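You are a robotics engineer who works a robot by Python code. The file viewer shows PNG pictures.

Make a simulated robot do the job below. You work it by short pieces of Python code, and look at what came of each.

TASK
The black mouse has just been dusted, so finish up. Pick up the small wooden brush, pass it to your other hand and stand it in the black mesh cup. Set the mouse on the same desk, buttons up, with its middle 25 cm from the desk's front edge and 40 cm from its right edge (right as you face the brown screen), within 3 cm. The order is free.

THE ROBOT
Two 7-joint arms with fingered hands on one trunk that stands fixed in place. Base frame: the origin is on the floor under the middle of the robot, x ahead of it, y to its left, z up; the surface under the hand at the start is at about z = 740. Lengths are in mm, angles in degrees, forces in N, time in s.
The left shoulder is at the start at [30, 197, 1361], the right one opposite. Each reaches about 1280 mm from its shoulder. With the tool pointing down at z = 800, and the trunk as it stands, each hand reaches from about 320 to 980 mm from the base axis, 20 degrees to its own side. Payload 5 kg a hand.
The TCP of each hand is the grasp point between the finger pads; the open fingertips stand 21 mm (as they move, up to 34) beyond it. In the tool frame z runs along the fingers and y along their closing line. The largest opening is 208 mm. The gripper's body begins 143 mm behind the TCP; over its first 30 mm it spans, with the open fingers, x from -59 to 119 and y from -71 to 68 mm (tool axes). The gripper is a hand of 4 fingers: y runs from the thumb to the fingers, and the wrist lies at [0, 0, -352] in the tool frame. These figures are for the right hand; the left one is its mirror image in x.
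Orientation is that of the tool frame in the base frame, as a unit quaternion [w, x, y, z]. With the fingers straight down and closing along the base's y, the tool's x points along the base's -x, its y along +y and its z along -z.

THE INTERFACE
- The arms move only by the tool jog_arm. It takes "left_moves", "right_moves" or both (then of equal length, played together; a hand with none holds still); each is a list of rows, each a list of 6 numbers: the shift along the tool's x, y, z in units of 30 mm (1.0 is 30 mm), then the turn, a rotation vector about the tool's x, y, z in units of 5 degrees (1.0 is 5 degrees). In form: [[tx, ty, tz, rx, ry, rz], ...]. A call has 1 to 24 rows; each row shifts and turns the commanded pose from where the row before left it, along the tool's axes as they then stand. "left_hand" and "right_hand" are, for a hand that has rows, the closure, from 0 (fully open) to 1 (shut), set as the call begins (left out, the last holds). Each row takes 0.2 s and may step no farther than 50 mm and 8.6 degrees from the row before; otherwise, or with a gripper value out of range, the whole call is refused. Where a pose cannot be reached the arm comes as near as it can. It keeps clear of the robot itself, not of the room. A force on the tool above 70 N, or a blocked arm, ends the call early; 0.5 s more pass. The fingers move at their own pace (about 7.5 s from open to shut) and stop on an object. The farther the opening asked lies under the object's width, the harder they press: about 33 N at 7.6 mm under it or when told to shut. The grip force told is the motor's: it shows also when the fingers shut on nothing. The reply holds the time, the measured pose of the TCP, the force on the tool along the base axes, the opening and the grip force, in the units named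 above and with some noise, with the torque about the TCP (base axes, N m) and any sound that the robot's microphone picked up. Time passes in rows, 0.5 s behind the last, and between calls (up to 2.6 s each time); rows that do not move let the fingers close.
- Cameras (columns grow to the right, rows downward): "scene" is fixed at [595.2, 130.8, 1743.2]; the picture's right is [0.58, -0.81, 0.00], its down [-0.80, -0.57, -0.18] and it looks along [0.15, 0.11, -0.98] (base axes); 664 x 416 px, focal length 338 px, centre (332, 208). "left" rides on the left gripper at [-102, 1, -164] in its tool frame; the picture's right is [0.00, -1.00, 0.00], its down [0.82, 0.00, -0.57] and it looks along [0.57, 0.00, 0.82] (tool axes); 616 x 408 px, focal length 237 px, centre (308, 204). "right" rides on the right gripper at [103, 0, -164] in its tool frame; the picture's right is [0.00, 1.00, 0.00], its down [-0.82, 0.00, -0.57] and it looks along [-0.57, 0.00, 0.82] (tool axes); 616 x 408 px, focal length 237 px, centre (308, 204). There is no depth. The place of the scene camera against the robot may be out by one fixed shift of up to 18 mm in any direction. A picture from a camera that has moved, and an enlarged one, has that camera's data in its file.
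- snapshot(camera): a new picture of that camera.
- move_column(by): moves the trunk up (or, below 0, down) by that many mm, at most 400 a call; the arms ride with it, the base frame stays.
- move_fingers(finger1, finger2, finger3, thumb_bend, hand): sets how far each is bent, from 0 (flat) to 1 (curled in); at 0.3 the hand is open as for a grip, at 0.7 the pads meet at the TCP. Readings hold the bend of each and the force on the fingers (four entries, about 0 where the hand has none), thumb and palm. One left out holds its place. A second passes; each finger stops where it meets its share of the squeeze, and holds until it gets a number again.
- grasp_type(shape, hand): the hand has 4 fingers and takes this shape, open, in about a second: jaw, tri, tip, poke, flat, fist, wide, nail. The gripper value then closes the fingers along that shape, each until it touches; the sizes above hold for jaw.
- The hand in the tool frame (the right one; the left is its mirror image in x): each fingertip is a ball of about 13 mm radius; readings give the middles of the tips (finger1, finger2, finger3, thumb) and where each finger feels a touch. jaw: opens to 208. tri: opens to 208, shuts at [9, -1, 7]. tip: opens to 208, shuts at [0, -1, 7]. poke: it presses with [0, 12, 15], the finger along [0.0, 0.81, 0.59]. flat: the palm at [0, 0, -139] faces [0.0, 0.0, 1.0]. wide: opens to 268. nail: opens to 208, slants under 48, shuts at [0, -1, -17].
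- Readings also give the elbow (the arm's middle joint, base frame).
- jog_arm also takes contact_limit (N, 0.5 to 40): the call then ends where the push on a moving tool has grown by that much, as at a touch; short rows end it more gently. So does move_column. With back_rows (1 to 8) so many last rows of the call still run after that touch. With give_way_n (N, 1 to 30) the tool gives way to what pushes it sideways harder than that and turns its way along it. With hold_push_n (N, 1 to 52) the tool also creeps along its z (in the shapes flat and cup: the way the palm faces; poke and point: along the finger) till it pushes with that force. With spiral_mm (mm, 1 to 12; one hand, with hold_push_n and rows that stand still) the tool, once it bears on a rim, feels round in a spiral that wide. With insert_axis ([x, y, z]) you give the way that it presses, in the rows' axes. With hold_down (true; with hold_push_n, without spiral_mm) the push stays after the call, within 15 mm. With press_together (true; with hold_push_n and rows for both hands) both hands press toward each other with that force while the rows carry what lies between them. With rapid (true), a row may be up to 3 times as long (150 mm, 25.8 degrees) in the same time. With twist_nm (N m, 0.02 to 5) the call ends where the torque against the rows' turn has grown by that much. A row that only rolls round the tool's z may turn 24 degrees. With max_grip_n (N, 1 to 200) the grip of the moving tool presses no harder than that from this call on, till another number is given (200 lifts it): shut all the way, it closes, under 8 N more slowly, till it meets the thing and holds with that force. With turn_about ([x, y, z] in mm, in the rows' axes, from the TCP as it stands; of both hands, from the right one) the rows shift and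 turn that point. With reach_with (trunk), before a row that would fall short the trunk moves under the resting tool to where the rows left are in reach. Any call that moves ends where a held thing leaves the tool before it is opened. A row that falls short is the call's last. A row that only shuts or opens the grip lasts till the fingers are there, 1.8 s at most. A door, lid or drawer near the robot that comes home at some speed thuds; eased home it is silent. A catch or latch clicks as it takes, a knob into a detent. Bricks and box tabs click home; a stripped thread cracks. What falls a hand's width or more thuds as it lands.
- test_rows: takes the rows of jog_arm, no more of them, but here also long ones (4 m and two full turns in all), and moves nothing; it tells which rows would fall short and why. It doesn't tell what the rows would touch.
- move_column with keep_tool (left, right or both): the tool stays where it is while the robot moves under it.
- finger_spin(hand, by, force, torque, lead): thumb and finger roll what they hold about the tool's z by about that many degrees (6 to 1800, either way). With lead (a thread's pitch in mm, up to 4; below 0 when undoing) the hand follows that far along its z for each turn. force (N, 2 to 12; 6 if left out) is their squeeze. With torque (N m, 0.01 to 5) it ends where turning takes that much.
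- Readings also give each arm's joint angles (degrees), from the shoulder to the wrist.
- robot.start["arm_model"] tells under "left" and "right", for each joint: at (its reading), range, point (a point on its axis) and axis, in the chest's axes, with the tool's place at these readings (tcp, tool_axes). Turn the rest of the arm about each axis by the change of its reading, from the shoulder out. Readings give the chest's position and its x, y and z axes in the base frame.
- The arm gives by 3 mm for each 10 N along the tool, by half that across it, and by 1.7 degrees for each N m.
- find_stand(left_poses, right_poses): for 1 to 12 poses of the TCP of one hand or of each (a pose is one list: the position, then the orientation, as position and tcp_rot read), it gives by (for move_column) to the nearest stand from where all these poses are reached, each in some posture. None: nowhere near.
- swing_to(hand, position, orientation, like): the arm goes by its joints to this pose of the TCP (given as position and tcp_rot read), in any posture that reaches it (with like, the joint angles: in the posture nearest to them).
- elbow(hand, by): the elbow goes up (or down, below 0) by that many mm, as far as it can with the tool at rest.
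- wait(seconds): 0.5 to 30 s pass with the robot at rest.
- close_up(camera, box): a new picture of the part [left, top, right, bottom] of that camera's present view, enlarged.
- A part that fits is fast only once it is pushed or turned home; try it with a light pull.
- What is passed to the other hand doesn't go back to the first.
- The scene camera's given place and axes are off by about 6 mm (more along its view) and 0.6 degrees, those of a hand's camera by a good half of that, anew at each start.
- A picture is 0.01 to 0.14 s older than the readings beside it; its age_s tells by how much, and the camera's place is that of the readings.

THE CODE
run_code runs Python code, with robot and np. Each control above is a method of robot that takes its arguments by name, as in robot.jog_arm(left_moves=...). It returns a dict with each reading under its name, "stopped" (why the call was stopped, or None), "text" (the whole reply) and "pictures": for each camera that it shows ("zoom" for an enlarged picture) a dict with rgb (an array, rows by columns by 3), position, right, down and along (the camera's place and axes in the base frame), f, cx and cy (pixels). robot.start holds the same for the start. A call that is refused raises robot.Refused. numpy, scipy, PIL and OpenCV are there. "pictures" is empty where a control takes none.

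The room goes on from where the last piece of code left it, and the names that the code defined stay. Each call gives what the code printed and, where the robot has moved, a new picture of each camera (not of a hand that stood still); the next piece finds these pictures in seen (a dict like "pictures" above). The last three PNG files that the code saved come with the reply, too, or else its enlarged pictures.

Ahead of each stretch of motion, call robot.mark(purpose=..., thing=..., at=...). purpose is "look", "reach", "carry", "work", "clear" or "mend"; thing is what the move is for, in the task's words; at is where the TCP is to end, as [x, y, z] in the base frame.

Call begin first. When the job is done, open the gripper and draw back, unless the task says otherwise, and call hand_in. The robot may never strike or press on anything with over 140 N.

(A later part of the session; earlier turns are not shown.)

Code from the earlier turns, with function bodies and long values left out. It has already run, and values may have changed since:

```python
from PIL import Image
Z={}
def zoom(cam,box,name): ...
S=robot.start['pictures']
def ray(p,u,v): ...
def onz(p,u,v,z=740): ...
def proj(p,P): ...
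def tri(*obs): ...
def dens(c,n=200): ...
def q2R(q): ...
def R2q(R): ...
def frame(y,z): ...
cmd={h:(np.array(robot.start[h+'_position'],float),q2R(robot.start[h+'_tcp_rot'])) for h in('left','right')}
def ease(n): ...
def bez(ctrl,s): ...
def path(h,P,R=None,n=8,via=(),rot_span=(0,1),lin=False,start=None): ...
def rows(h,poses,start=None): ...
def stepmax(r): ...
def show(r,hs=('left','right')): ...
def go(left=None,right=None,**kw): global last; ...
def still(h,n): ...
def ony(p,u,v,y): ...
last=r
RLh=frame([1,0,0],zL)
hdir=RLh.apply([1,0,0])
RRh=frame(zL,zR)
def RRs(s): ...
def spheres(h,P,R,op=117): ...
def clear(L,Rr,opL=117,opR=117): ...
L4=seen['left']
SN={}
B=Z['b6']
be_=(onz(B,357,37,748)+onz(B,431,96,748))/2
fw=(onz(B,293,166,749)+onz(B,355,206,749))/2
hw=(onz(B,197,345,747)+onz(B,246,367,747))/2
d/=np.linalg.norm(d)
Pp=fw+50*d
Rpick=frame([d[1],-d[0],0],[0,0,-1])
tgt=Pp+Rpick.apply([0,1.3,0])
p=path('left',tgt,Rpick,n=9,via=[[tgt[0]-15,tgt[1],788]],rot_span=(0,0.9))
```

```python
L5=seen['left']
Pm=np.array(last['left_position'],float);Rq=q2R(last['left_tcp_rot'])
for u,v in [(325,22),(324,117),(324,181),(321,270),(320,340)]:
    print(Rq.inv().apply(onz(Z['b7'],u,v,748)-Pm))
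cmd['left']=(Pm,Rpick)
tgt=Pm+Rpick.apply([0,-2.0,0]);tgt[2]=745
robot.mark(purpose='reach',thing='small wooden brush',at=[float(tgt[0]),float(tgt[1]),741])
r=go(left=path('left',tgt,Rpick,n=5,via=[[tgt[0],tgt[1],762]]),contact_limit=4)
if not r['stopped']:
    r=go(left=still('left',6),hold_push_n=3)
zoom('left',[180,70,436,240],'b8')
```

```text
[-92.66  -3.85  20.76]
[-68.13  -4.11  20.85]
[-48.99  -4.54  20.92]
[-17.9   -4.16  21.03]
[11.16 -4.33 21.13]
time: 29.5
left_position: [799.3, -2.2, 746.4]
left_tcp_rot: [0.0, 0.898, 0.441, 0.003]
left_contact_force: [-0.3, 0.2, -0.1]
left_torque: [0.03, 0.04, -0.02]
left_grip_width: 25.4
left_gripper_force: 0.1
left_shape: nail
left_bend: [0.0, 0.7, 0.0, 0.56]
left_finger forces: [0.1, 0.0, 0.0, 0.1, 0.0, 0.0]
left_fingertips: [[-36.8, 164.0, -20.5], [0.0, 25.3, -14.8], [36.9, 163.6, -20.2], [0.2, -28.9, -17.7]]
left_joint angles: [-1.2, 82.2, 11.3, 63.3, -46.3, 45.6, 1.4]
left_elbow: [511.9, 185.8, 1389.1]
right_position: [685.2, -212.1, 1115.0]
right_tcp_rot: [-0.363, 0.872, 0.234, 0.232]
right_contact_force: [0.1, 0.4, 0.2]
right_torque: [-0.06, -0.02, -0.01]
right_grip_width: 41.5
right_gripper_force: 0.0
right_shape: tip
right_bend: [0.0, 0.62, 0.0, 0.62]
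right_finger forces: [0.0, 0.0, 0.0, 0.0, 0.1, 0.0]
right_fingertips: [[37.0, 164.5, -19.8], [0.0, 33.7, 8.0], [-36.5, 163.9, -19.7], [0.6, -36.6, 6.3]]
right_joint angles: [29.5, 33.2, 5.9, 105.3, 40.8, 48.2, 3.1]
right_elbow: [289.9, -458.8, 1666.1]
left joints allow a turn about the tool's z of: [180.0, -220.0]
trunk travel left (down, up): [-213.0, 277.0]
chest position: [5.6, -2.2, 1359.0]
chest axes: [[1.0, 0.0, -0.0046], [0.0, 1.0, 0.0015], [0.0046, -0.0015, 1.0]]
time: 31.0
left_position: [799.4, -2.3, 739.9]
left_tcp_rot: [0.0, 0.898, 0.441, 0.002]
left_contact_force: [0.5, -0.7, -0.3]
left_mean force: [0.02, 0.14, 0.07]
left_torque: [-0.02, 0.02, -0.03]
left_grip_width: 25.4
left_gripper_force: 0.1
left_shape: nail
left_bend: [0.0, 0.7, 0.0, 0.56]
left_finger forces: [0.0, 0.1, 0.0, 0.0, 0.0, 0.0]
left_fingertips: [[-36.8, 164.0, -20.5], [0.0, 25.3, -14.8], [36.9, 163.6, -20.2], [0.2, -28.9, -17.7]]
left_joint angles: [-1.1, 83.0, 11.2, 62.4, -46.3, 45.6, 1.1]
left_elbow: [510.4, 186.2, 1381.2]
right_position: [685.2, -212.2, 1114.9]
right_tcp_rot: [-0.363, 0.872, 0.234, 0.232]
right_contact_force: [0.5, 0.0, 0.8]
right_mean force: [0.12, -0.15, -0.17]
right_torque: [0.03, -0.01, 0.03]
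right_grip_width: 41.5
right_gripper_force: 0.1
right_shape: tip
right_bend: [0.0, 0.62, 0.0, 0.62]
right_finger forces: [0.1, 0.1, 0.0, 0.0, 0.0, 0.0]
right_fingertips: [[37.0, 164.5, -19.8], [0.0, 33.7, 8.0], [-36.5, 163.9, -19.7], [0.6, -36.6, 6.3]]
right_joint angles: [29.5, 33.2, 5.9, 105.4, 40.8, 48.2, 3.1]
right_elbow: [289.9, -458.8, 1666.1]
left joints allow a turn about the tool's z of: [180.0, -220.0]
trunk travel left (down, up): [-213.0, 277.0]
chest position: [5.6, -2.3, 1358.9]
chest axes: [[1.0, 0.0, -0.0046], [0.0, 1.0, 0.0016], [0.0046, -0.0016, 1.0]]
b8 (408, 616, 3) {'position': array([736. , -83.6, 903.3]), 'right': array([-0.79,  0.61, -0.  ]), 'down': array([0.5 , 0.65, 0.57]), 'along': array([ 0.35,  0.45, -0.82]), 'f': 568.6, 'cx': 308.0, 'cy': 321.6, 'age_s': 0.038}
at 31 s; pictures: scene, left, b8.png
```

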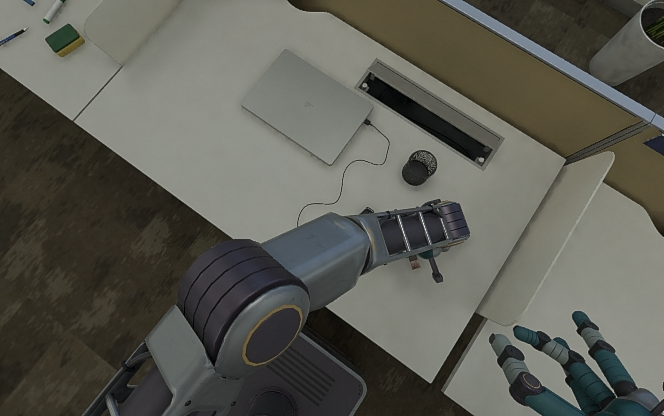

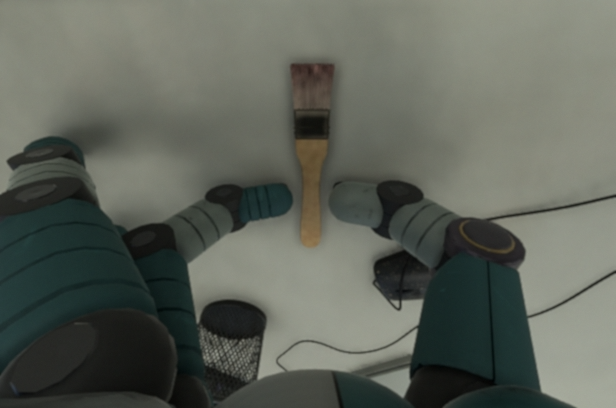

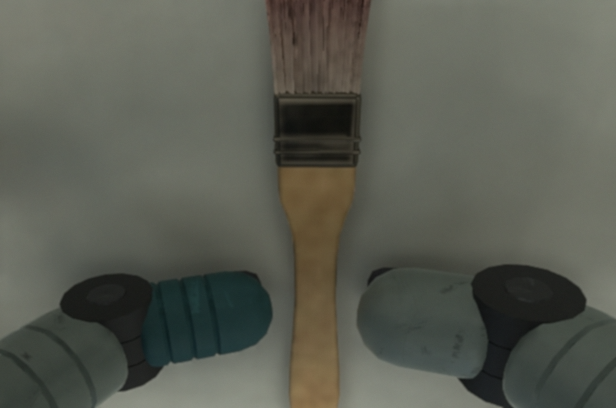

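```python
r=go(left=still('left',5),hold_push_n=3)
```

```text
time: 32.2
left_position: [799.9, -2.1, 736.2]
left_tcp_rot: [0.0, 0.898, 0.441, 0.002]
left_contact_force: [-0.8, -0.1, 2.8]
left_mean force: [0.34, -0.18, 1.15]
left_torque: [0.04, 0.01, 0.01]
left_grip_width: 26.1
left_gripper_force: 0.1
left_shape: nail
left_bend: [0.0, 0.71, 0.0, 0.56]
left_finger forces: [0.0, 1.2, 0.1, 0.0, 1.7, 0.0]
left_fingertips: [[-36.8, 164.0, -20.5], [-0.2, 25.5, -15.4], [36.9, 163.6, -20.2], [0.0, -27.9, -18.9]]
left_touch: [-, [-0.5, 23.0, -2.9], -, [-0.2, -28.2, -3.0]]
left_joint angles: [-1.1, 83.2, 11.1, 62.2, -46.3, 45.4, 1.1]
left_elbow: [512.2, 182.7, 1380.6]
right_position: [685.2, -212.1, 1115.0]
right_tcp_rot: [-0.363, 0.872, 0.234, 0.232]
right_contact_force: [0.4, -0.1, -0.6]
right_mean force: [-0.24, -0.18, -0.28]
right_torque: [0.0, -0.01, 0.01]
right_grip_width: 41.5
right_gripper_force: 0.1
right_shape: tip
right_bend: [0.0, 0.62, 0.0, 0.62]
right_finger forces: [0.1, 0.0, 0.0, 0.1, 0.0, 0.1]
right_fingertips: [[37.0, 164.5, -19.8], [0.0, 33.7, 8.0], [-36.5, 163.9, -19.7], [0.6, -36.6, 6.3]]
right_joint angles: [29.5, 33.2, 5.9, 105.3, 40.8, 48.2, 3.1]
right_elbow: [289.9, -461.6, 1664.5]
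left joints allow a turn about the tool's z of: [180.0, -220.0]
trunk travel left (down, up): [-213.0, 277.0]
chest position: [5.4, -2.2, 1359.0]
chest axes: [[1.0, 0.0, -0.0045], [0.0, 1.0, 0.0015], [0.0045, -0.0015, 1.0]]
at 32 s; pictures: scene
```

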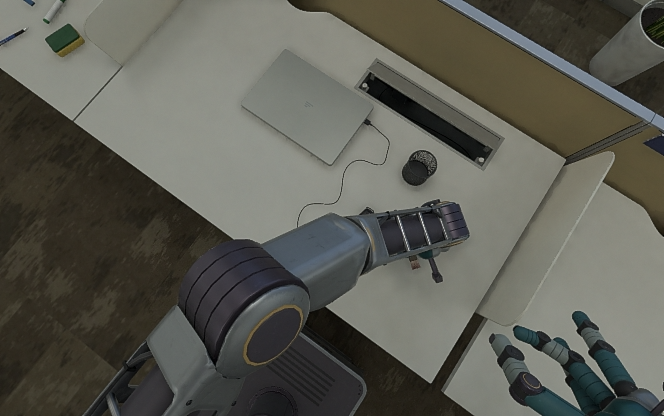

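```python
r=go(left=still('left',8),left_hand=1.0,max_grip_n=5,hold_push_n=3)
zoom('left',[180,70,436,240],'b9')
```

```text
time: 35.3
left_position: [802.0, -5.0, 743.7]
left_tcp_rot: [0.017, 0.897, 0.441, 0.009]
left_contact_force: [2.4, -0.7, 8.4]
left_mean force: [1.8, -1.49, 5.98]
left_torque: [-0.55, -0.83, 0.11]
left_grip_width: 6.9
left_gripper_force: 4.1
left_shape: nail
left_bend: [0.15, 0.74, 0.17, 0.59]
left_finger forces: [3.1, 4.0, 3.9, 0.1, 4.1, 0.1]
left_fingertips: [[-37.0, 140.4, -2.0], [0.3, 14.7, -16.0], [37.0, 138.3, -1.0], [0.2, -21.4, -18.2]]
left_touch: [[-36.8, 140.6, 9.7], [-5.6, 4.7, -5.2], [37.3, 138.2, 9.0], [-6.6, -10.1, -5.1]]
left_joint angles: [-0.8, 81.6, 10.9, 65.0, -46.9, 42.5, 2.0]
left_elbow: [509.8, 193.4, 1393.1]
right_position: [685.1, -212.1, 1115.1]
right_tcp_rot: [-0.363, 0.872, 0.234, 0.232]
right_contact_force: [-0.4, -0.4, 0.2]
right_mean force: [0.03, 0.01, -0.08]
right_torque: [0.0, 0.0, -0.01]
right_grip_width: 41.5
right_gripper_force: 0.2
right_shape: tip
right_bend: [0.0, 0.62, 0.0, 0.62]
right_finger forces: [0.1, 0.0, 0.0, 0.0, 0.0, 0.0]
right_fingertips: [[37.0, 164.5, -19.8], [0.0, 33.7, 8.0], [-36.5, 163.9, -19.7], [0.6, -36.6, 6.3]]
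right_joint angles: [29.4, 33.2, 5.9, 105.3, 40.8, 48.2, 3.1]
right_elbow: [289.9, -461.6, 1664.5]
left joints allow a turn about the tool's z of: [180.0, -220.0]
trunk travel left (down, up): [-213.0, 277.0]
chest position: [5.1, -2.2, 1359.0]
chest axes: [[1.0, 0.0, -0.0042], [0.0, 1.0, 0.0015], [0.0042, -0.0015, 1.0]]
b9 (408, 616, 3) {'position': array([735.1, -83.7, 907.5]), 'right': array([-0.79,  0.61, -0.04]), 'down': array([0.48, 0.66, 0.57]), 'along': array([ 0.37,  0.44, -0.82]), 'f': 568.6, 'cx': 308.0, 'cy': 321.6, 'age_s': 0.023}
at 35 s; pictures: scene, left, b9.png
```

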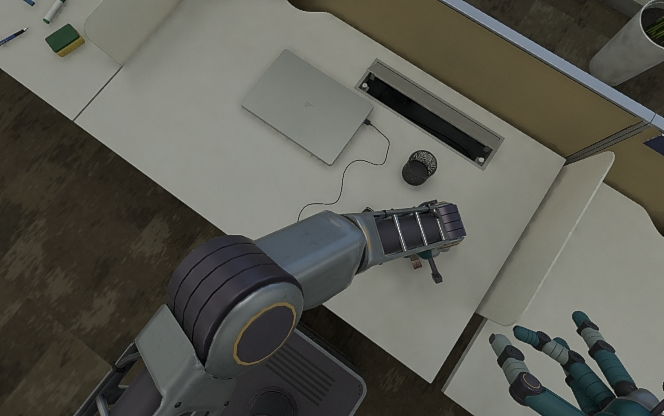

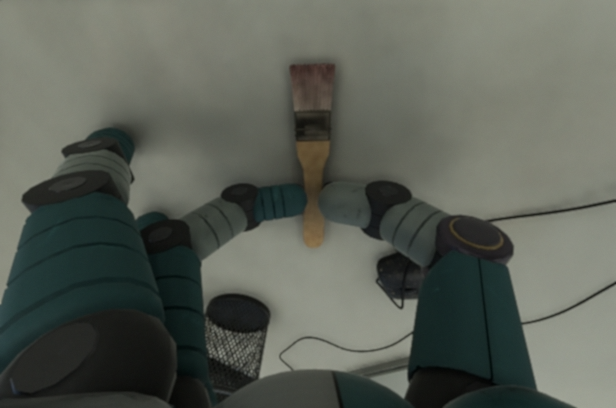

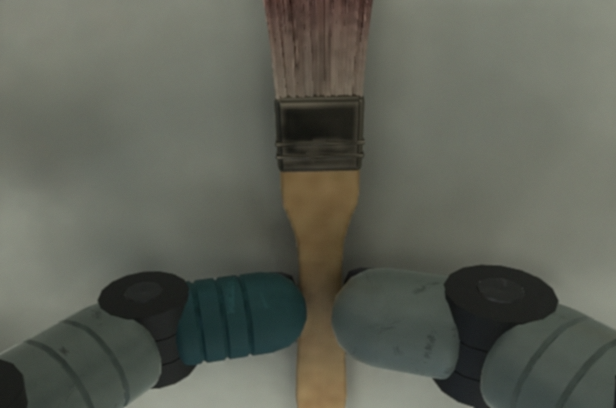

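```python
cmd['left']=(np.array([800,-2.5,742.]),Rpick)
robot.mark(purpose='carry',thing='small wooden brush',at=[800,-2.5,790])
r=go(left=path('left',[800,-2.5,790],Rpick,n=6,lin=True))
zoom('left',[165,55,465,254],'b10')
zoom('right',[280,70,440,176],'b10R')
```

```text
time: 37.1
left_position: [799.1, -3.3, 788.3]
left_tcp_rot: [-0.002, 0.898, 0.441, -0.002]
left_contact_force: [0.0, 0.5, -0.1]
left_torque: [0.0, 0.03, 0.0]
left_grip_width: 6.4
left_gripper_force: 3.3
left_shape: nail
left_bend: [0.12, 0.74, 0.12, 0.59]
left_finger forces: [0.0, 2.7, 0.0, 0.0, 2.8, 0.1]
left_fingertips: [[-36.9, 144.4, -5.1], [-0.2, 15.0, -14.8], [37.0, 144.7, -5.8], [0.2, -21.4, -18.2]]
left_touch: [-, [-5.0, 4.6, -5.8], -, [-6.2, -10.3, -5.5]]
left_joint angles: [-2.0, 78.4, 11.7, 65.7, -44.8, 47.8, 1.1]
left_elbow: [506.5, 191.0, 1422.0]
right_position: [685.3, -211.4, 1115.1]
right_tcp_rot: [-0.363, 0.872, 0.233, 0.233]
right_contact_force: [-0.3, 0.0, 0.7]
right_torque: [0.02, 0.01, 0.01]
right_grip_width: 41.5
right_gripper_force: 0.1
right_shape: tip
right_bend: [0.0, 0.62, 0.0, 0.62]
right_finger forces: [0.0, 0.0, 0.0, 0.1, 0.0, 0.0]
right_fingertips: [[37.0, 164.5, -19.8], [0.0, 33.7, 8.0], [-36.5, 163.9, -19.7], [0.6, -36.6, 6.3]]
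right_joint angles: [29.5, 33.2, 5.9, 105.3, 40.8, 48.2, 3.1]
right_elbow: [291.5, -462.2, 1667.3]
left joints allow a turn about the tool's z of: [180.0, -220.0]
trunk travel left (down, up): [-213.0, 277.0]
chest position: [6.2, -2.8, 1359.0]
chest axes: [[1.0, 0.0, -0.0048], [0.0, 1.0, 0.0015], [0.0048, -0.0015, 1.0]]
b10 (408, 616, 3) {'position': array([737. , -85.3, 951.5]), 'right': array([-0.79,  0.61,  0.01]), 'down': array([0.5 , 0.65, 0.57]), 'along': array([ 0.34,  0.45, -0.82]), 'f': 485.7, 'cx': 293.6, 'cy': 305.5, 'age_s': 0.05}
b10R (408, 616, 3) {'position': array([ 726.7, -305.7, 1276.5]), 'right': array([ 0.57, -0.63, -0.53]), 'down': array([-0.78, -0.61, -0.11]), 'along': array([-0.25,  0.47, -0.84]), 'f': 911.9, 'cx': 107.8, 'cy': 515.8, 'age_s': 0.034}
at 37 s; pictures: scene, left, b10.png, b10R.png
```

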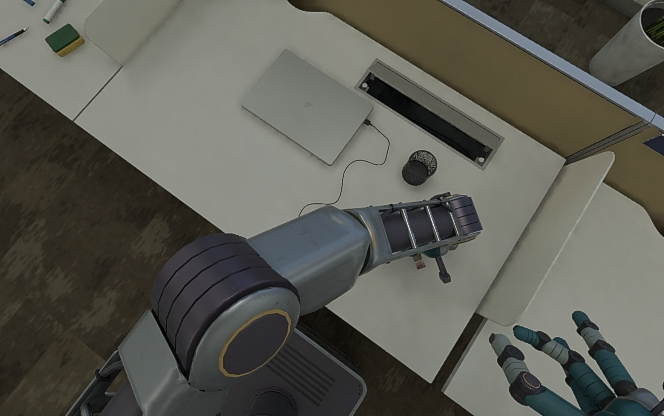

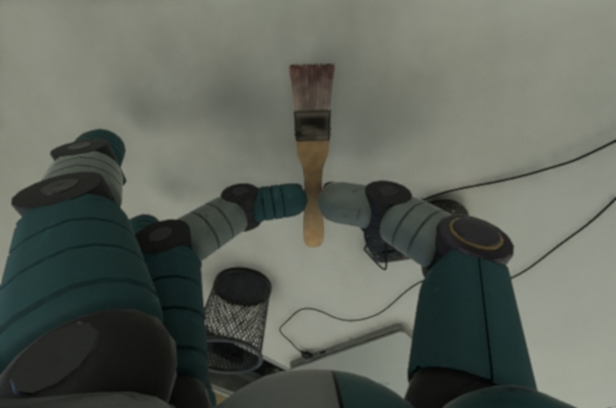

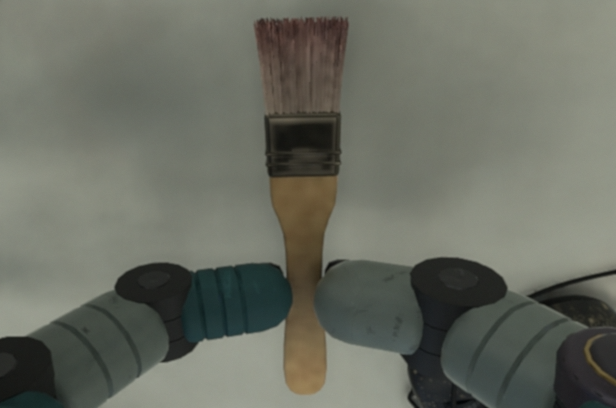

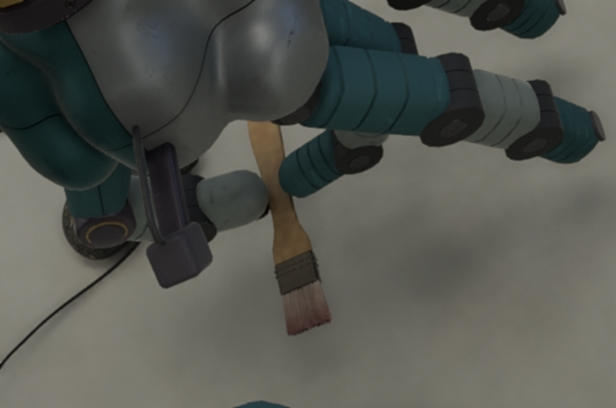

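```python
def pose(h): return np.array(last[h+'_position'],float),q2R(last[h+'_tcp_rot'])
def intool(h,X):
    P,R=pose(h);return R.inv().apply(np.array(X)-P)
for n_,a,b in [('br+',(254,19),(331,321)),('br-',(349,18),(288,335)),('fw+',(269,177),(313,251)),('fw-',(338,176),(275,264))]:
    X,e=tri((Z['b10'],*a),(Z['b10R'],*b));print(n_,intool('left',X),e)
def ontool(h,p,u,v,z):
    P,R=pose(h);o,d=ray(p,u,v);o=R.inv().apply(o-P);d=R.inv().apply(d);return o+d*(z-o[2])/d[2]
print([ontool('left',Z['b10'],u,v,-10).round(1).tolist() for u,v in [(254,19),(349,18),(265,114),(340,113),(269,177),(338,176),(305,394)]])
cmd['left']=(pose('left')[0],Rpick);cmd['right']=(pose('right')[0],cmd['right'][1])
PLh=np.array([750,40,945.])
Floc=np.array([-59,-2.5,-6.])
PF=PLh+RLh.apply(Floc);PRh=PF-RRh.apply([0,-1.3,7])
n=15
pL=path('left',PLh,RLh,n=n,via=[[785,25,870]])
R0=cmd['right'][1]
pR=path('right',PRh-68*hdir,RRh,n=n,via=[[715,-150,1095]],rot_span=(0,0.9))
print(stepmax(rows('left',pL)),stepmax(rows('right',pR)))
print([clear(a,b,18,35) for a,b in zip(pL,pR)], clear((PLh,RLh),(PRh,RRh),18,35))
t=robot.test_rows(left_moves=rows('left',pL),right_moves=rows('right',pR))['text'];print(t)
```

```text
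br+ [-91.66  11.17 -18.29] [1.2, 1.2]
br- [-92.41 -12.54 -22.86] [1.3, 1.3]
fw+ [-46.6    8.5  -12.06] [1.8, 1.8]
fw- [-50.12 -12.1  -21.04] [2.3, 2.3]
[[-91.8, 10.9, -10.0], [-92.2, -15.0, -10.0], [-67.1, 8.6, -10.0], [-67.5, -13.9, -10.0], [-47.6, 7.9, -10.0], [-48.1, -14.4, -10.0], [50.2, -5.4, -10.0]]
(np.float64(15.0), np.float64(5.1)) (np.float64(16.4), np.float64(3.8))
[(152, 45), (143, 37), (133, 27), (120, 16), (104, 5), (90, -3), (77, -9), (69, 5), (65, 15), (65, 21), (68, 31), (74, 42), (80, 52), (85, 59), (88, 64)] (32, 112)
every row is in reach
left fingertips at the last pose, as now bent (base frame): [[895.0, 19.0, 975.0], [765.0, 52.0, 956.0], [895.0, 71.0, 923.0], [729.0, 54.0, 958.0]]
right fingertips at the last pose, as now bent (base frame): [[764.0, -190.0, 954.0], [746.0, -68.0, 1016.0], [700.0, -164.0, 928.0], [745.0, -19.0, 1066.0]]
at 37 s; pictures: scene
```

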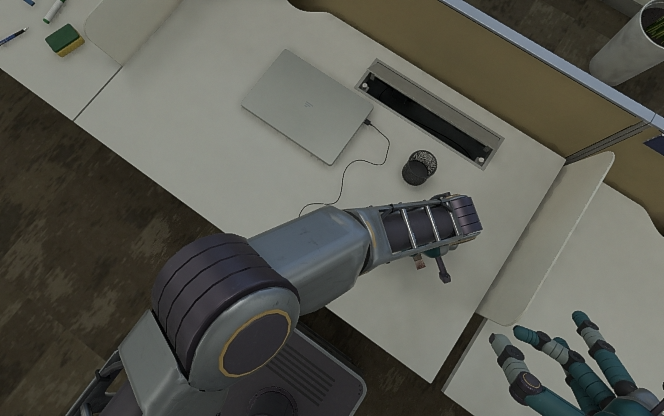

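```python
PLh=np.array([735,55,965.])
Floc=np.array([-58,-2.8,-9.])
PF=PLh+RLh.apply(Floc);PRh=PF-RRh.apply([0,-1.3,7])
n=17
pL=path('left',PLh,RLh,n=15,via=[[780,40,880]]);pL+=[pL[-1]]*2
pR=[cmd['right']]*2+path('right',PRh-68*hdir,RRh,n=15,via=[[685,-100,1130]],rot_span=(0.1,1))
print(stepmax(rows('left',pL)),stepmax(rows('right',pR)))
cl=[clear(a,b,18,35) for a,b in zip(pL,pR)];print(cl)
t=robot.test_rows(left_moves=rows('left',pL),right_moves=rows('right',pR))['text'];print(t)
assert t.startswith('every') and min(c[0] for c in cl)>45 and min(c[1] for c in cl)>40
robot.mark(purpose='carry',thing='small wooden brush',at=PLh.tolist())
r=go(left=pL,right=pR)
zoom('left',[165,0,465,254],'h1L')
zoom('right',[200,110,416,253],'h1R')
```

```text
(np.float64(17.5), np.float64(5.1)) (np.float64(17.6), np.float64(3.8))
[(157, 50), (156, 50), (153, 47), (148, 42), (140, 37), (131, 32), (121, 28), (112, 24), (103, 25), (96, 33), (91, 46), (88, 57), (87, 61), (89, 67), (90, 73), (88, 78), (85, 82)]
every row is in reach
left fingertips at the last pose, as now bent (base frame): [[880.0, 33.0, 995.0], [750.0, 67.0, 975.0], [880.0, 86.0, 943.0], [714.0, 69.0, 977.0]]
right fingertips at the last pose, as now bent (base frame): [[749.0, -172.0, 975.0], [731.0, -50.0, 1037.0], [684.0, -146.0, 949.0], [730.0, -2.0, 1088.0]]
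Traceback (most recent call last):
  File "code28", line 11, in <module>
    assert t.startswith('every') and min(c[0] for c in cl)>45 and min(c[1] for c in cl)>40
           ^^^^^^^^^^^^^^^^^^^^^^^^^^^^^^^^^^^^^^^^^^^^^^^^^^^^^^^^^^^^^^^^^^^^^^^^^^^^^^^
AssertionError
at 37 s; pictures: scene
```

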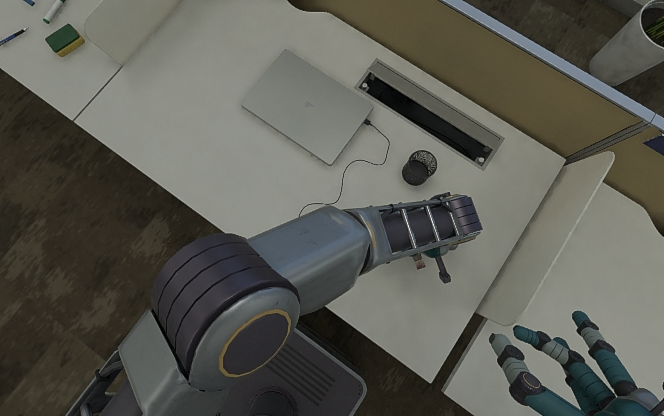

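```python
pR=[cmd['right']]*2+path('right',PRh-68*hdir,RRh,n=15,via=[[680,-100,1145]],rot_span=(0.25,1))
print(stepmax(rows('right',pR)))
cl=[clear(a,b,18,35) for a,b in zip(pL,pR)];print(cl)
t=robot.test_rows(left_moves=rows('left',pL),right_moves=rows('right',pR))['text'];print(t)
assert t.startswith('every') and min(c[0] for c in cl)>45 and min(c[1] for c in cl)>40
robot.mark(purpose='carry',thing='small wooden brush',at=PLh.tolist())
r=go(left=pL,right=pR)
zoom('left',[125,0,505,252],'h1L')
zoom('right',[200,110,416,253],'h1R')
```

```text
(np.float64(18.1), np.float64(4.5))
[(157, 50), (156, 50), (153, 47), (149, 44), (142, 41), (135, 40), (126, 39), (116, 35), (106, 34), (97, 38), (90, 48), (86, 60), (85, 66), (87, 69), (89, 74), (87, 79), (85, 82)]
every row is in reach
left fingertips at the last pose, as now bent (base frame): [[880.0, 33.0, 995.0], [750.0, 67.0, 975.0], [880.0, 86.0, 943.0], [714.0, 69.0, 977.0]]
right fingertips at the last pose, as now bent (base frame): [[749.0, -172.0, 975.0], [731.0, -50.0, 1037.0], [684.0, -146.0, 949.0], [730.0, -2.0, 1088.0]]
Traceback (most recent call last):
  File "code29", line 6, in <module>
    assert t.startswith('every') and min(c[0] for c in cl)>45 and min(c[1] for c in cl)>40
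           ^^^^^^^^^^^^^^^^^^^^^^^^^^^^^^^^^^^^^^^^^^^^^^^^^^^^^^^^^^^^^^^^^^^^^^^^^^^^^^^
AssertionError
at 37 s; pictures: scene
```

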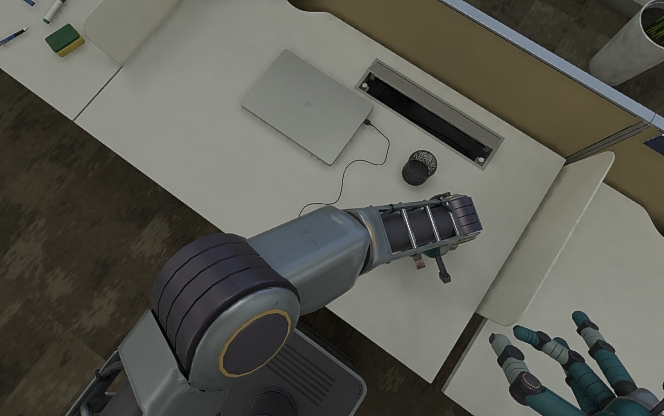

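```python
robot.mark(purpose='carry',thing='small wooden brush',at=PLh.tolist())
r=go(left=pL,right=pR)
zoom('left',[125,0,505,252],'h1L')
zoom('right',[200,110,416,253],'h1R')
c=proj(S['scene'],PF);zoom('scene',[int(c[0]-64),int(c[1]-40),int(c[0]+64),int(c[1]+40)],'h1S')
```

```text
time: 41.7
left_position: [734.3, 55.9, 965.4]
left_tcp_rot: [0.272, 0.653, 0.653, -0.273]
left_contact_force: [-0.4, 0.1, -0.3]
left_torque: [0.03, -0.01, 0.02]
left_grip_width: 5.5
left_gripper_force: 3.4
left_shape: nail
left_bend: [0.13, 0.74, 0.13, 0.59]
left_finger forces: [0.0, 3.1, 0.1, 0.0, 3.3, 0.0]
left_fingertips: [[-36.9, 144.4, -5.1], [-0.2, 15.0, -14.8], [37.5, 143.7, -5.0], [0.2, -21.4, -18.2]]
left_touch: [-, [-5.2, 4.3, -5.2], -, [-6.3, -10.0, -5.1]]
left_joint angles: [36.8, 63.2, 38.2, 87.9, -13.8, 42.9, -4.5]
left_elbow: [401.2, 489.3, 1450.8]
right_position: [727.5, -31.0, 1067.0]
right_tcp_rot: [-0.371, 0.892, -0.1, 0.238]
right_contact_force: [0.8, 0.2, -0.6]
right_torque: [-0.02, 0.02, 0.0]
right_grip_width: 41.5
right_gripper_force: 0.1
right_shape: tip
right_bend: [0.0, 0.62, 0.0, 0.62]
right_finger forces: [0.0, 0.1, 0.1, 0.0, 0.0, 0.1]
right_fingertips: [[37.0, 164.5, -19.8], [-0.2, 33.7, 9.2], [-36.5, 163.9, -19.7], [0.6, -36.6, 6.3]]
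right_joint angles: [26.8, 40.7, 22.3, 121.8, 116.0, 15.3, -29.6]
right_elbow: [342.6, -443.1, 1627.7]
left joints allow a turn about the tool's z of: [200.0, -220.0]
right joints allow a turn about the tool's z of: [250.0, -160.0]
trunk travel left (down, up): [-213.0, 277.0]
chest position: [4.9, 0.8, 1358.9]
chest axes: [[1.0, 0.0001, -0.0042], [-0.0001, 1.0, -0.0002], [0.0042, 0.0002, 1.0]]
h1L (408, 616, 3) {'position': array([ 735.9,   98.7, 1153.9]), 'right': array([-1., -0.,  0.]), 'down': array([-0.  ,  0.98, -0.18]), 'along': array([-0.  , -0.18, -0.98]), 'f': 383.6, 'cx': 296.7, 'cy': 330.3, 'age_s': 0.034}
h1R (408, 616, 3) {'position': array([ 733.9, -167.2, 1200.4]), 'right': array([-0.01, -0.7 , -0.71]), 'down': array([-1.  , -0.06,  0.07]), 'along': array([-0.09,  0.71, -0.7 ]), 'f': 675.7, 'cx': 308.0, 'cy': 268.2, 'age_s': 0.051}
h1S (416, 664, 3) {'position': array([ 595.2,  130.8, 1743.2]), 'right': array([ 0.58, -0.81,  0.  ]), 'down': array([-0.8 , -0.57, -0.18]), 'along': array([ 0.15,  0.11, -0.98]), 'f': 1754.1, 'cx': -72.6, 'cy': 0.5, 'age_s': 0.054}
at 42 s; pictures: scene, right, left, h1L.png, h1R.png, h1S.png
```

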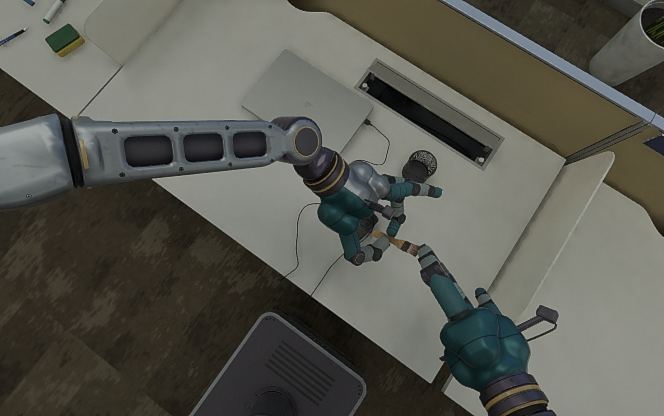

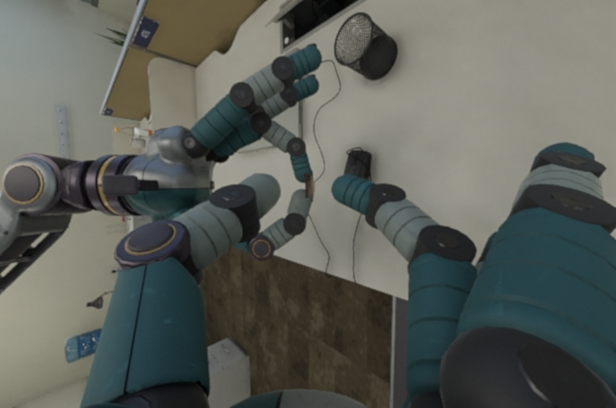

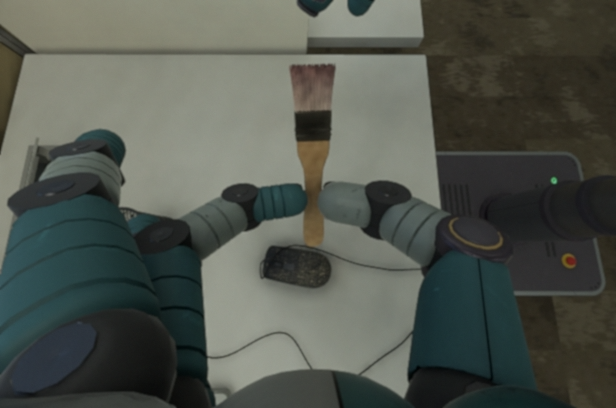

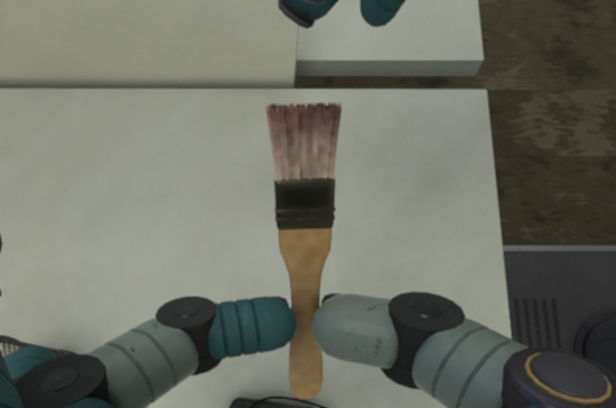

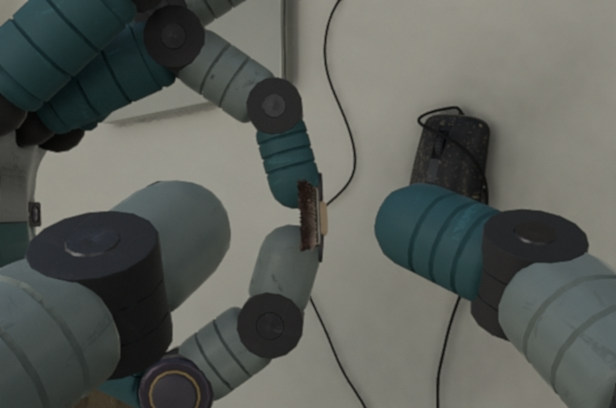

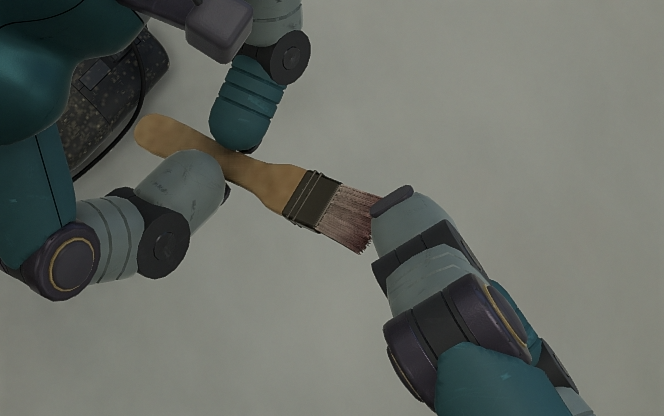

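```python
zoom('right',[270,160,346,210],'h2R')
zoom('right',[315,5,425,85],'cupR3')
A=Z['h1L'];Bq=Z['h1R']
pts={}
for n_,a,b in [('br+',(266,104),(304,181)),('br-',(341,103),(306,251)),('fer',(305,203),(307,216))]:
    X,e=tri((A,*a),(Bq,*b));pts[n_]=X;print(n_,X,intool('left',X),intool('right',X),e)
P,R=pose('right')
for t_ in last['right_fingertips'][1::2]: print(proj(Bq,P+R.apply(t_)))
P,R=pose('left')
for t_ in last['left_fingertips'][1::2]: print('L tips in R',proj(Bq,P+R.apply(t_)),'in L',proj(A,P+R.apply(t_)))
print('PF',PF,proj(Bq,PF),proj(A,PF))
```

```text
h2R (408, 616, 3) {'position': array([ 733.9, -167.2, 1200.4]), 'right': array([-0.01, -0.7 , -0.71]), 'down': array([-1.  , -0.06,  0.07]), 'along': array([-0.09,  0.71, -0.7 ]), 'f': 1920.3, 'cx': 308.0, 'cy': 358.0, 'age_s': 0.051}
cupR3 (408, 616, 3) {'position': array([ 733.9, -167.2, 1200.4]), 'right': array([-0.01, -0.7 , -0.71]), 'down': array([-1.  , -0.06,  0.07]), 'along': array([-0.09,  0.71, -0.7 ]), 'f': 1208.3, 'cx': -8.2, 'cy': 1014.9, 'age_s': 0.051}
br+ [ 745.    -1.4 1038. ] [-91.91  10.64 -10.35] [-5.5  -0.32 44.64] [1.2, 1.2]
br- [ 720.1   -2.1 1037.9] [-92.32 -14.26  -9.75] [-26.87   0.29  31.85] [0.2, 0.2]
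fer [ 731.9   21.9 1013.6] [-58.17  -2.44  -9.73] [-33.68   0.6   67.34] [0.3, 0.3]
[419.34 216.38]
[177.76 220.32]
L tips in R [297.57 177.67] in L [266.6 330.1]
L tips in R [291.04 254.06] in L [344.46 335.29]
PF [ 732.2    20.35 1012.38] [312.05 214.47] [304.77 200.82]
at 42 s; pictures: h2R.png, cupR3.png
```

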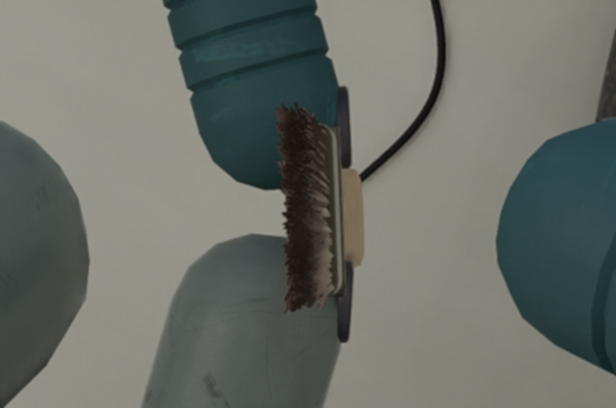

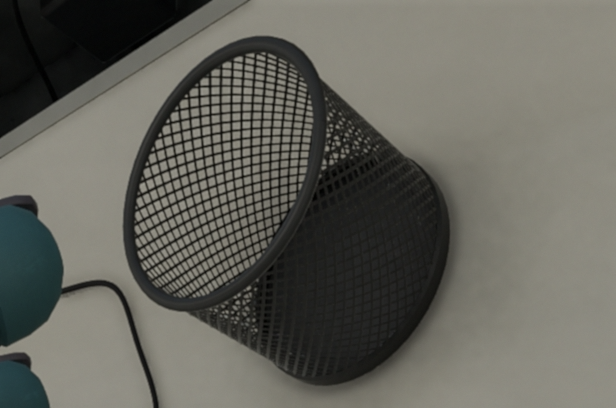

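```python
P,R=pose('right');cmd['right']=(P,RRh);cmd['left']=(pose('left')[0],RLh)
tgt=P+R.apply([-33.9,4.0,59.8])
robot.mark(purpose='reach',thing='small wooden brush',at=tgt.tolist())
p=path('right',tgt,RRh,n=9,via=[P+R.apply([-12,4,21])])
print(robot.test_rows(right_moves=rows('right',p))['text'])
r=go(right=p)
zoom('left',[205,30,421,173],'h3L')
zoom('right',[250,150,366,227],'h3R')
zoom('scene',[int(c[0]-64),int(c[1]-40),int(c[0]+64),int(c[1]+40)],'h3S')
```

```text
every row is in reach
right fingertips at the last pose, as now bent (base frame): [[749.0, -126.0, 924.0], [732.0, -3.0, 985.0], [685.0, -100.0, 898.0], [730.0, 44.0, 1036.0]]
time: 44.4
left_position: [734.7, 55.9, 965.4]
left_tcp_rot: [0.272, 0.653, 0.653, -0.273]
left_contact_force: [0.4, 0.1, 0.4]
left_torque: [0.0, -0.01, -0.01]
left_grip_width: 5.5
left_gripper_force: 3.2
left_shape: nail
left_bend: [0.13, 0.74, 0.13, 0.59]
left_finger forces: [0.1, 3.1, 0.0, 0.1, 3.4, 0.1]
left_fingertips: [[-36.9, 144.4, -5.1], [-0.2, 15.0, -14.8], [37.5, 143.7, -5.0], [0.2, -21.4, -18.2]]
left_touch: [-, [-7.2, 5.6, -4.5], -, [-5.5, -10.2, -4.8]]
left_joint angles: [36.8, 63.2, 38.2, 87.9, -13.8, 42.9, -4.5]
left_elbow: [401.2, 489.3, 1450.8]
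right_position: [727.0, 15.0, 1014.8]
right_tcp_rot: [-0.371, 0.892, -0.1, 0.238]
right_contact_force: [0.0, 0.5, -1.0]
right_torque: [0.0, -0.01, -0.01]
right_grip_width: 41.5
right_gripper_force: 0.1
right_shape: tip
right_bend: [0.0, 0.62, 0.0, 0.62]
right_finger forces: [0.1, 0.0, 0.0, 0.1, 0.0, 0.0]
right_fingertips: [[37.0, 164.5, -19.8], [-0.2, 33.7, 9.2], [-36.5, 163.9, -19.7], [0.6, -36.6, 6.3]]
right_joint angles: [15.7, 46.5, 12.2, 120.8, 128.9, 22.9, -39.3]
right_elbow: [397.0, -388.0, 1607.2]
right joints allow a turn about the tool's z of: [250.0, -210.0]
trunk travel left (down, up): [-213.0, 277.0]
chest position: [5.3, 1.2, 1358.9]
chest axes: [[1.0, 0.0001, -0.0045], [-0.0001, 1.0, -0.0005], [0.0045, 0.0005, 1.0]]
h3L (408, 616, 3) {'position': array([ 736.3,   98.7, 1153.8]), 'right': array([-1., -0.,  0.]), 'down': array([-0.  ,  0.98, -0.18]), 'along': array([-0.  , -0.18, -0.98]), 'f': 675.7, 'cx': 293.7, 'cy': 496.3, 'age_s': 0.024}
h3R (408, 616, 3) {'position': array([ 734.2, -121.2, 1149.3]), 'right': array([-0.01, -0.7 , -0.71]), 'down': array([-1.  , -0.06,  0.07]), 'along': array([-0.09,  0.71, -0.7 ]), 'f': 1255.4, 'cx': 308.0, 'cy': 286.1, 'age_s': 0.042}
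h3S (416, 664, 3) {'position': array([ 595.2,  130.8, 1743.2]), 'right': array([ 0.58, -0.81,  0.  ]), 'down': array([-0.8 , -0.57, -0.18]), 'along': array([ 0.15,  0.11, -0.98]), 'f': 1754.1, 'cx': -72.6, 'cy': 0.5, 'age_s': 0.044}
at 44 s; pictures: scene, right, h3L.png, h3R.png, h3S.png
```

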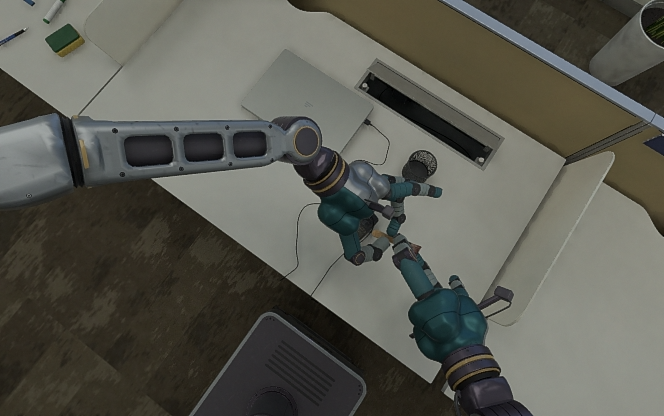

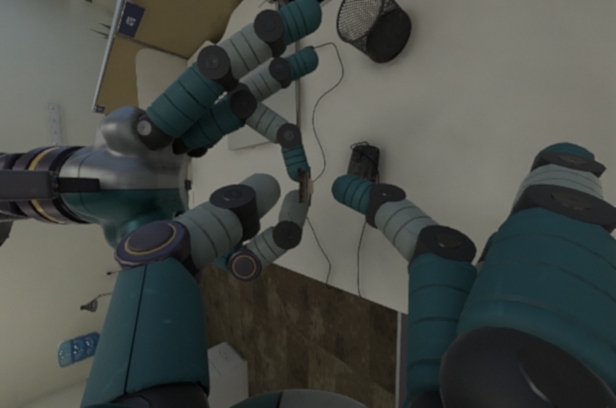

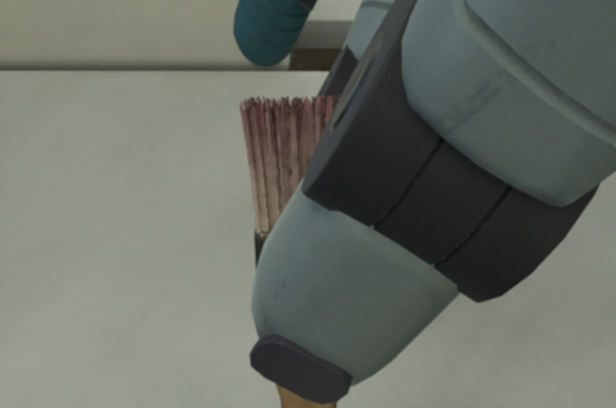

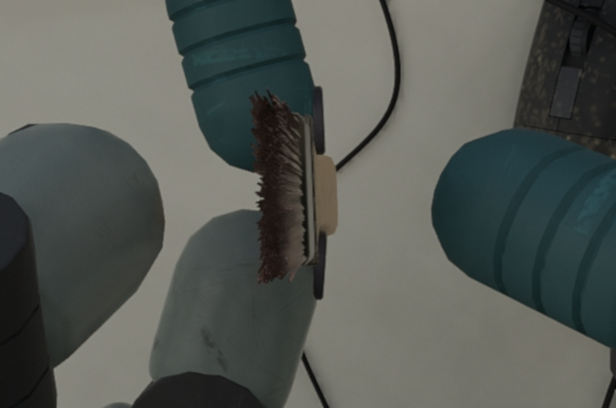

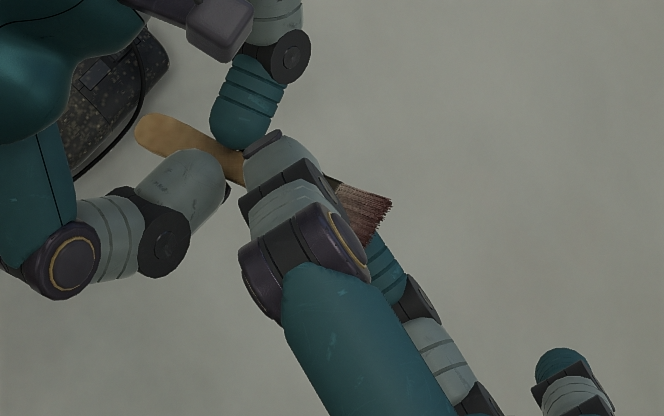

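```python
tgt=cmd['right'][0]+np.array([2.0,0,0])+RRh.apply([0,-1.0,0])
p=path('right',tgt,RRh,n=1,lin=True)*10
r=go(right=p,right_hand=1.0,max_grip_n=9)
zoom('right',[250,150,366,227],'h4R')
zoom('left',[205,50,421,193],'h4L')
```

```text
time: 46.9
left_position: [734.7, 55.8, 965.7]
left_tcp_rot: [0.272, 0.653, 0.653, -0.273]
left_contact_force: [0.0, -0.8, 1.5]
left_mean force: [-0.09, 0.0, 0.16]
left_torque: [-0.02, -0.02, 0.0]
left_grip_width: 5.6
left_gripper_force: 3.0
left_shape: nail
left_bend: [0.13, 0.74, 0.13, 0.59]
left_finger forces: [0.1, 3.3, 0.0, 0.0, 3.6, 0.0]
left_fingertips: [[-36.9, 144.4, -5.1], [-0.2, 15.0, -14.8], [37.5, 143.7, -5.0], [0.2, -21.4, -18.2]]
left_touch: [-, [-6.7, 5.1, -5.2], -, [-6.2, -9.1, -5.0]]
left_joint angles: [36.8, 63.2, 38.3, 87.9, -13.8, 42.9, -4.5]
left_elbow: [401.2, 489.3, 1450.8]
right_position: [728.9, 16.2, 1015.7]
right_tcp_rot: [-0.371, 0.892, -0.1, 0.238]
right_contact_force: [0.4, -0.6, -0.5]
right_mean force: [0.13, 0.11, 0.12]
right_torque: [-0.03, -0.01, 0.02]
right_grip_width: 4.5
right_gripper_force: 9.2
right_shape: tip
right_bend: [0.13, 0.7, 0.15, 0.69]
right_finger forces: [0.0, 7.8, 0.0, 0.0, 7.2, 0.1]
right_fingertips: [[37.3, 144.7, -3.0], [-0.2, 12.8, 7.7], [-38.0, 140.9, -2.0], [-0.4, -18.0, 4.7]]
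right_touch: [-, [-0.8, 1.8, 7.7], -, [1.2, -4.6, 5.1]]
right_joint angles: [15.6, 46.7, 12.3, 120.4, 128.8, 22.6, -39.1]
right_elbow: [396.2, -383.6, 1609.4]
right joints allow a turn about the tool's z of: [250.0, -210.0]
trunk travel left (down, up): [-213.0, 277.0]
chest position: [5.3, 1.2, 1358.9]
chest axes: [[1.0, 0.0, -0.0045], [0.0, 1.0, -0.0005], [0.0045, 0.0005, 1.0]]
h4R (408, 616, 3) {'position': array([ 736.3, -120.7, 1151.1]), 'right': array([-0.01, -0.7 , -0.71]), 'down': array([-1.  , -0.06,  0.07]), 'along': array([-0.09,  0.71, -0.7 ]), 'f': 1255.4, 'cx': 308.0, 'cy': 286.1, 'age_s': 0.05}
h4L (408, 616, 3) {'position': array([ 736.2,   98.6, 1154.1]), 'right': array([-1., -0.,  0.]), 'down': array([-0.  ,  0.98, -0.18]), 'along': array([-0.  , -0.18, -0.98]), 'f': 675.7, 'cx': 293.7, 'cy': 439.3, 'age_s': 0.032}
at 47 s; pictures: scene, right, h4R.png, h4L.png
```

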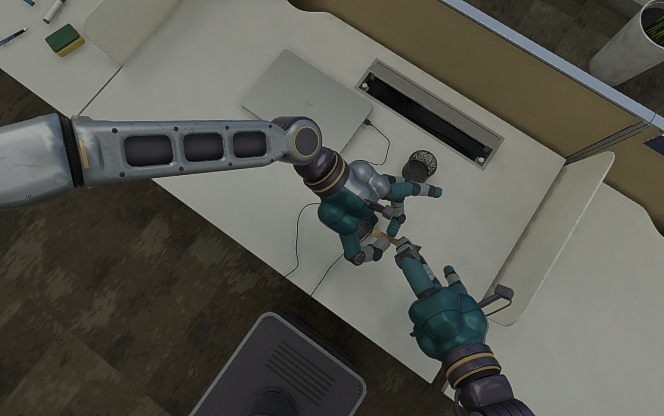

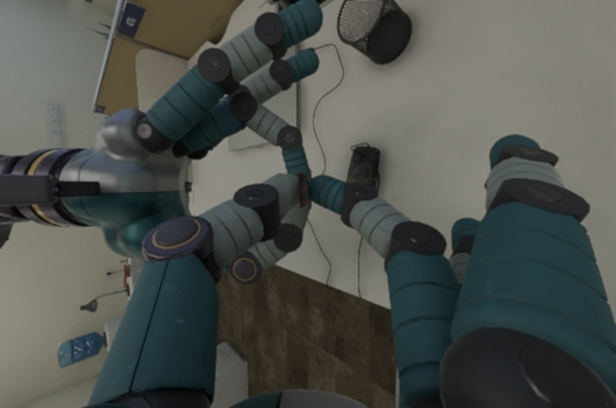

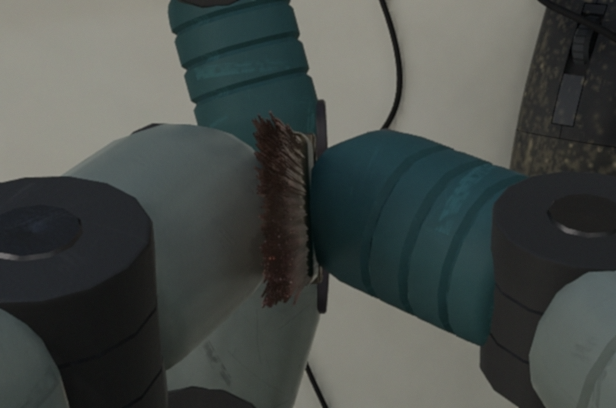

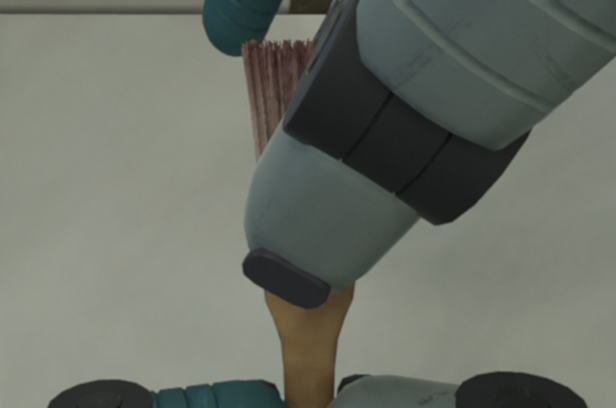

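```python
robot.mark(purpose='clear',thing='small wooden brush',at=[735,300,1060])
r=go(left=still('left',6),left_hand=0.8)
zoom('left',[165,50,465,249],'h5L')
# cup fit from the rim in three views
from scipy.optimize import least_squares
rimS=[(256,186),(443,186),(348,96),(355,276),(285,120),(416,122),(284,250),(418,248)]
rimR=[(260,37),(305,55),(326,110),(316,185),(280,250),(225,298),(180,310),(140,285),(124,225),(137,160),(170,98),(215,53)]
rimR2=[(167,135),(180,85),(210,30),(175,180),(225,209),(290,195),(350,150),(395,85),(411,25)]
baseR=[(320,385),(365,373),(410,333),(440,280),(450,230),(440,188)]
baseR2=[(310,372),(360,362),(410,330),(448,282),(462,230),(268,353)]
def res(x):
    o=[]
    for n_,pp,w in(('cup0',rimS,0.4),('cupR3',rimR,1),('cupR2',rimR2,1)):
        o+=[w*(np.linalg.norm(onz(Z[n_],u,v,x[2])[:2]-x[:2])-x[3]) for u,v in pp]
    for n_,pp in(('cupR3',baseR),('cupR2',baseR2)):
        o+=[np.linalg.norm(onz(Z[n_],u,v,740)[:2]-x[:2])-x[4] for u,v in pp]
    return o
f=least_squares(res,[982,95,832,41,40]);print(f.x,np.round(f.fun,1))
```

```text
time: 49.2
left_position: [734.7, 55.8, 965.5]
left_tcp_rot: [0.272, 0.653, 0.653, -0.273]
left_contact_force: [-0.6, -0.1, 0.0]
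left_mean force: [-0.15, 0.13, 0.35]
left_torque: [0.0, 0.04, 0.01]
left_grip_width: 41.3
left_gripper_force: 0.1
left_shape: nail
left_bend: [0.0, 0.67, 0.0, 0.52]
left_finger forces: [0.0, 0.1, 0.0, 0.0, 0.0, 0.1]
left_fingertips: [[-36.8, 163.5, -20.6], [0.2, 33.2, -14.7], [36.8, 161.6, -17.6], [-0.7, -38.0, -18.5]]
left_joint angles: [36.8, 63.2, 38.2, 87.9, -13.8, 42.9, -4.5]
left_elbow: [401.2, 489.3, 1450.8]
right_position: [728.9, 16.1, 1016.0]
right_tcp_rot: [-0.371, 0.892, -0.101, 0.237]
right_contact_force: [0.0, 0.8, 0.3]
right_mean force: [-0.04, 0.06, -0.08]
right_torque: [-0.02, -0.04, -0.05]
right_grip_width: 4.4
right_gripper_force: 9.2
right_shape: tip
right_bend: [0.19, 0.7, 0.25, 0.69]
right_finger forces: [0.1, 7.7, 0.0, 0.1, 7.5, 0.0]
right_fingertips: [[37.1, 133.7, 2.7], [-0.2, 12.8, 7.7], [-37.0, 123.8, 5.9], [-0.2, -17.2, 4.8]]
right_touch: [-, [0.1, 2.4, 8.8], -, [1.0, -3.7, 4.6]]
right_joint angles: [15.6, 46.7, 12.4, 120.4, 128.8, 22.6, -39.1]
right_elbow: [395.4, -386.3, 1609.1]
left joints allow a turn about the tool's z of: [200.0, -220.0]
trunk travel left (down, up): [-213.0, 277.0]
chest position: [5.3, 1.2, 1358.9]
chest axes: [[1.0, 0.0, -0.0045], [0.0, 1.0, -0.0004], [0.0045, 0.0004, 1.0]]
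h5L (408, 616, 3) {'position': array([ 736.3,   98.6, 1153.9]), 'right': array([-1., -0.,  0.]), 'down': array([-0.  ,  0.98, -0.18]), 'along': array([-0.  , -0.18, -0.98]), 'f': 485.7, 'cx': 293.6, 'cy': 315.7, 'age_s': 0.041}
[987.63  92.16 830.06  41.89  41.84] [ 1.9 -2.5 -0.7  0.4  0.6 -1.7  2.1 -1.6  0.1  0.   0.2  0.6 -0.3 -1.
 -0.6 -0.7 -0.  -0.1 -0.1  0.3 -0.2 -0.4  1.6  0.4  0.3  0.4 -0.2 -0.3
  0.6 -0.8 -0.2 -0.2  0.1  0.3 -0.3  0.5  0.5  0.6  0.4 -0.4 -0.6]
at 49 s; pictures: scene, left, h5L.png
```

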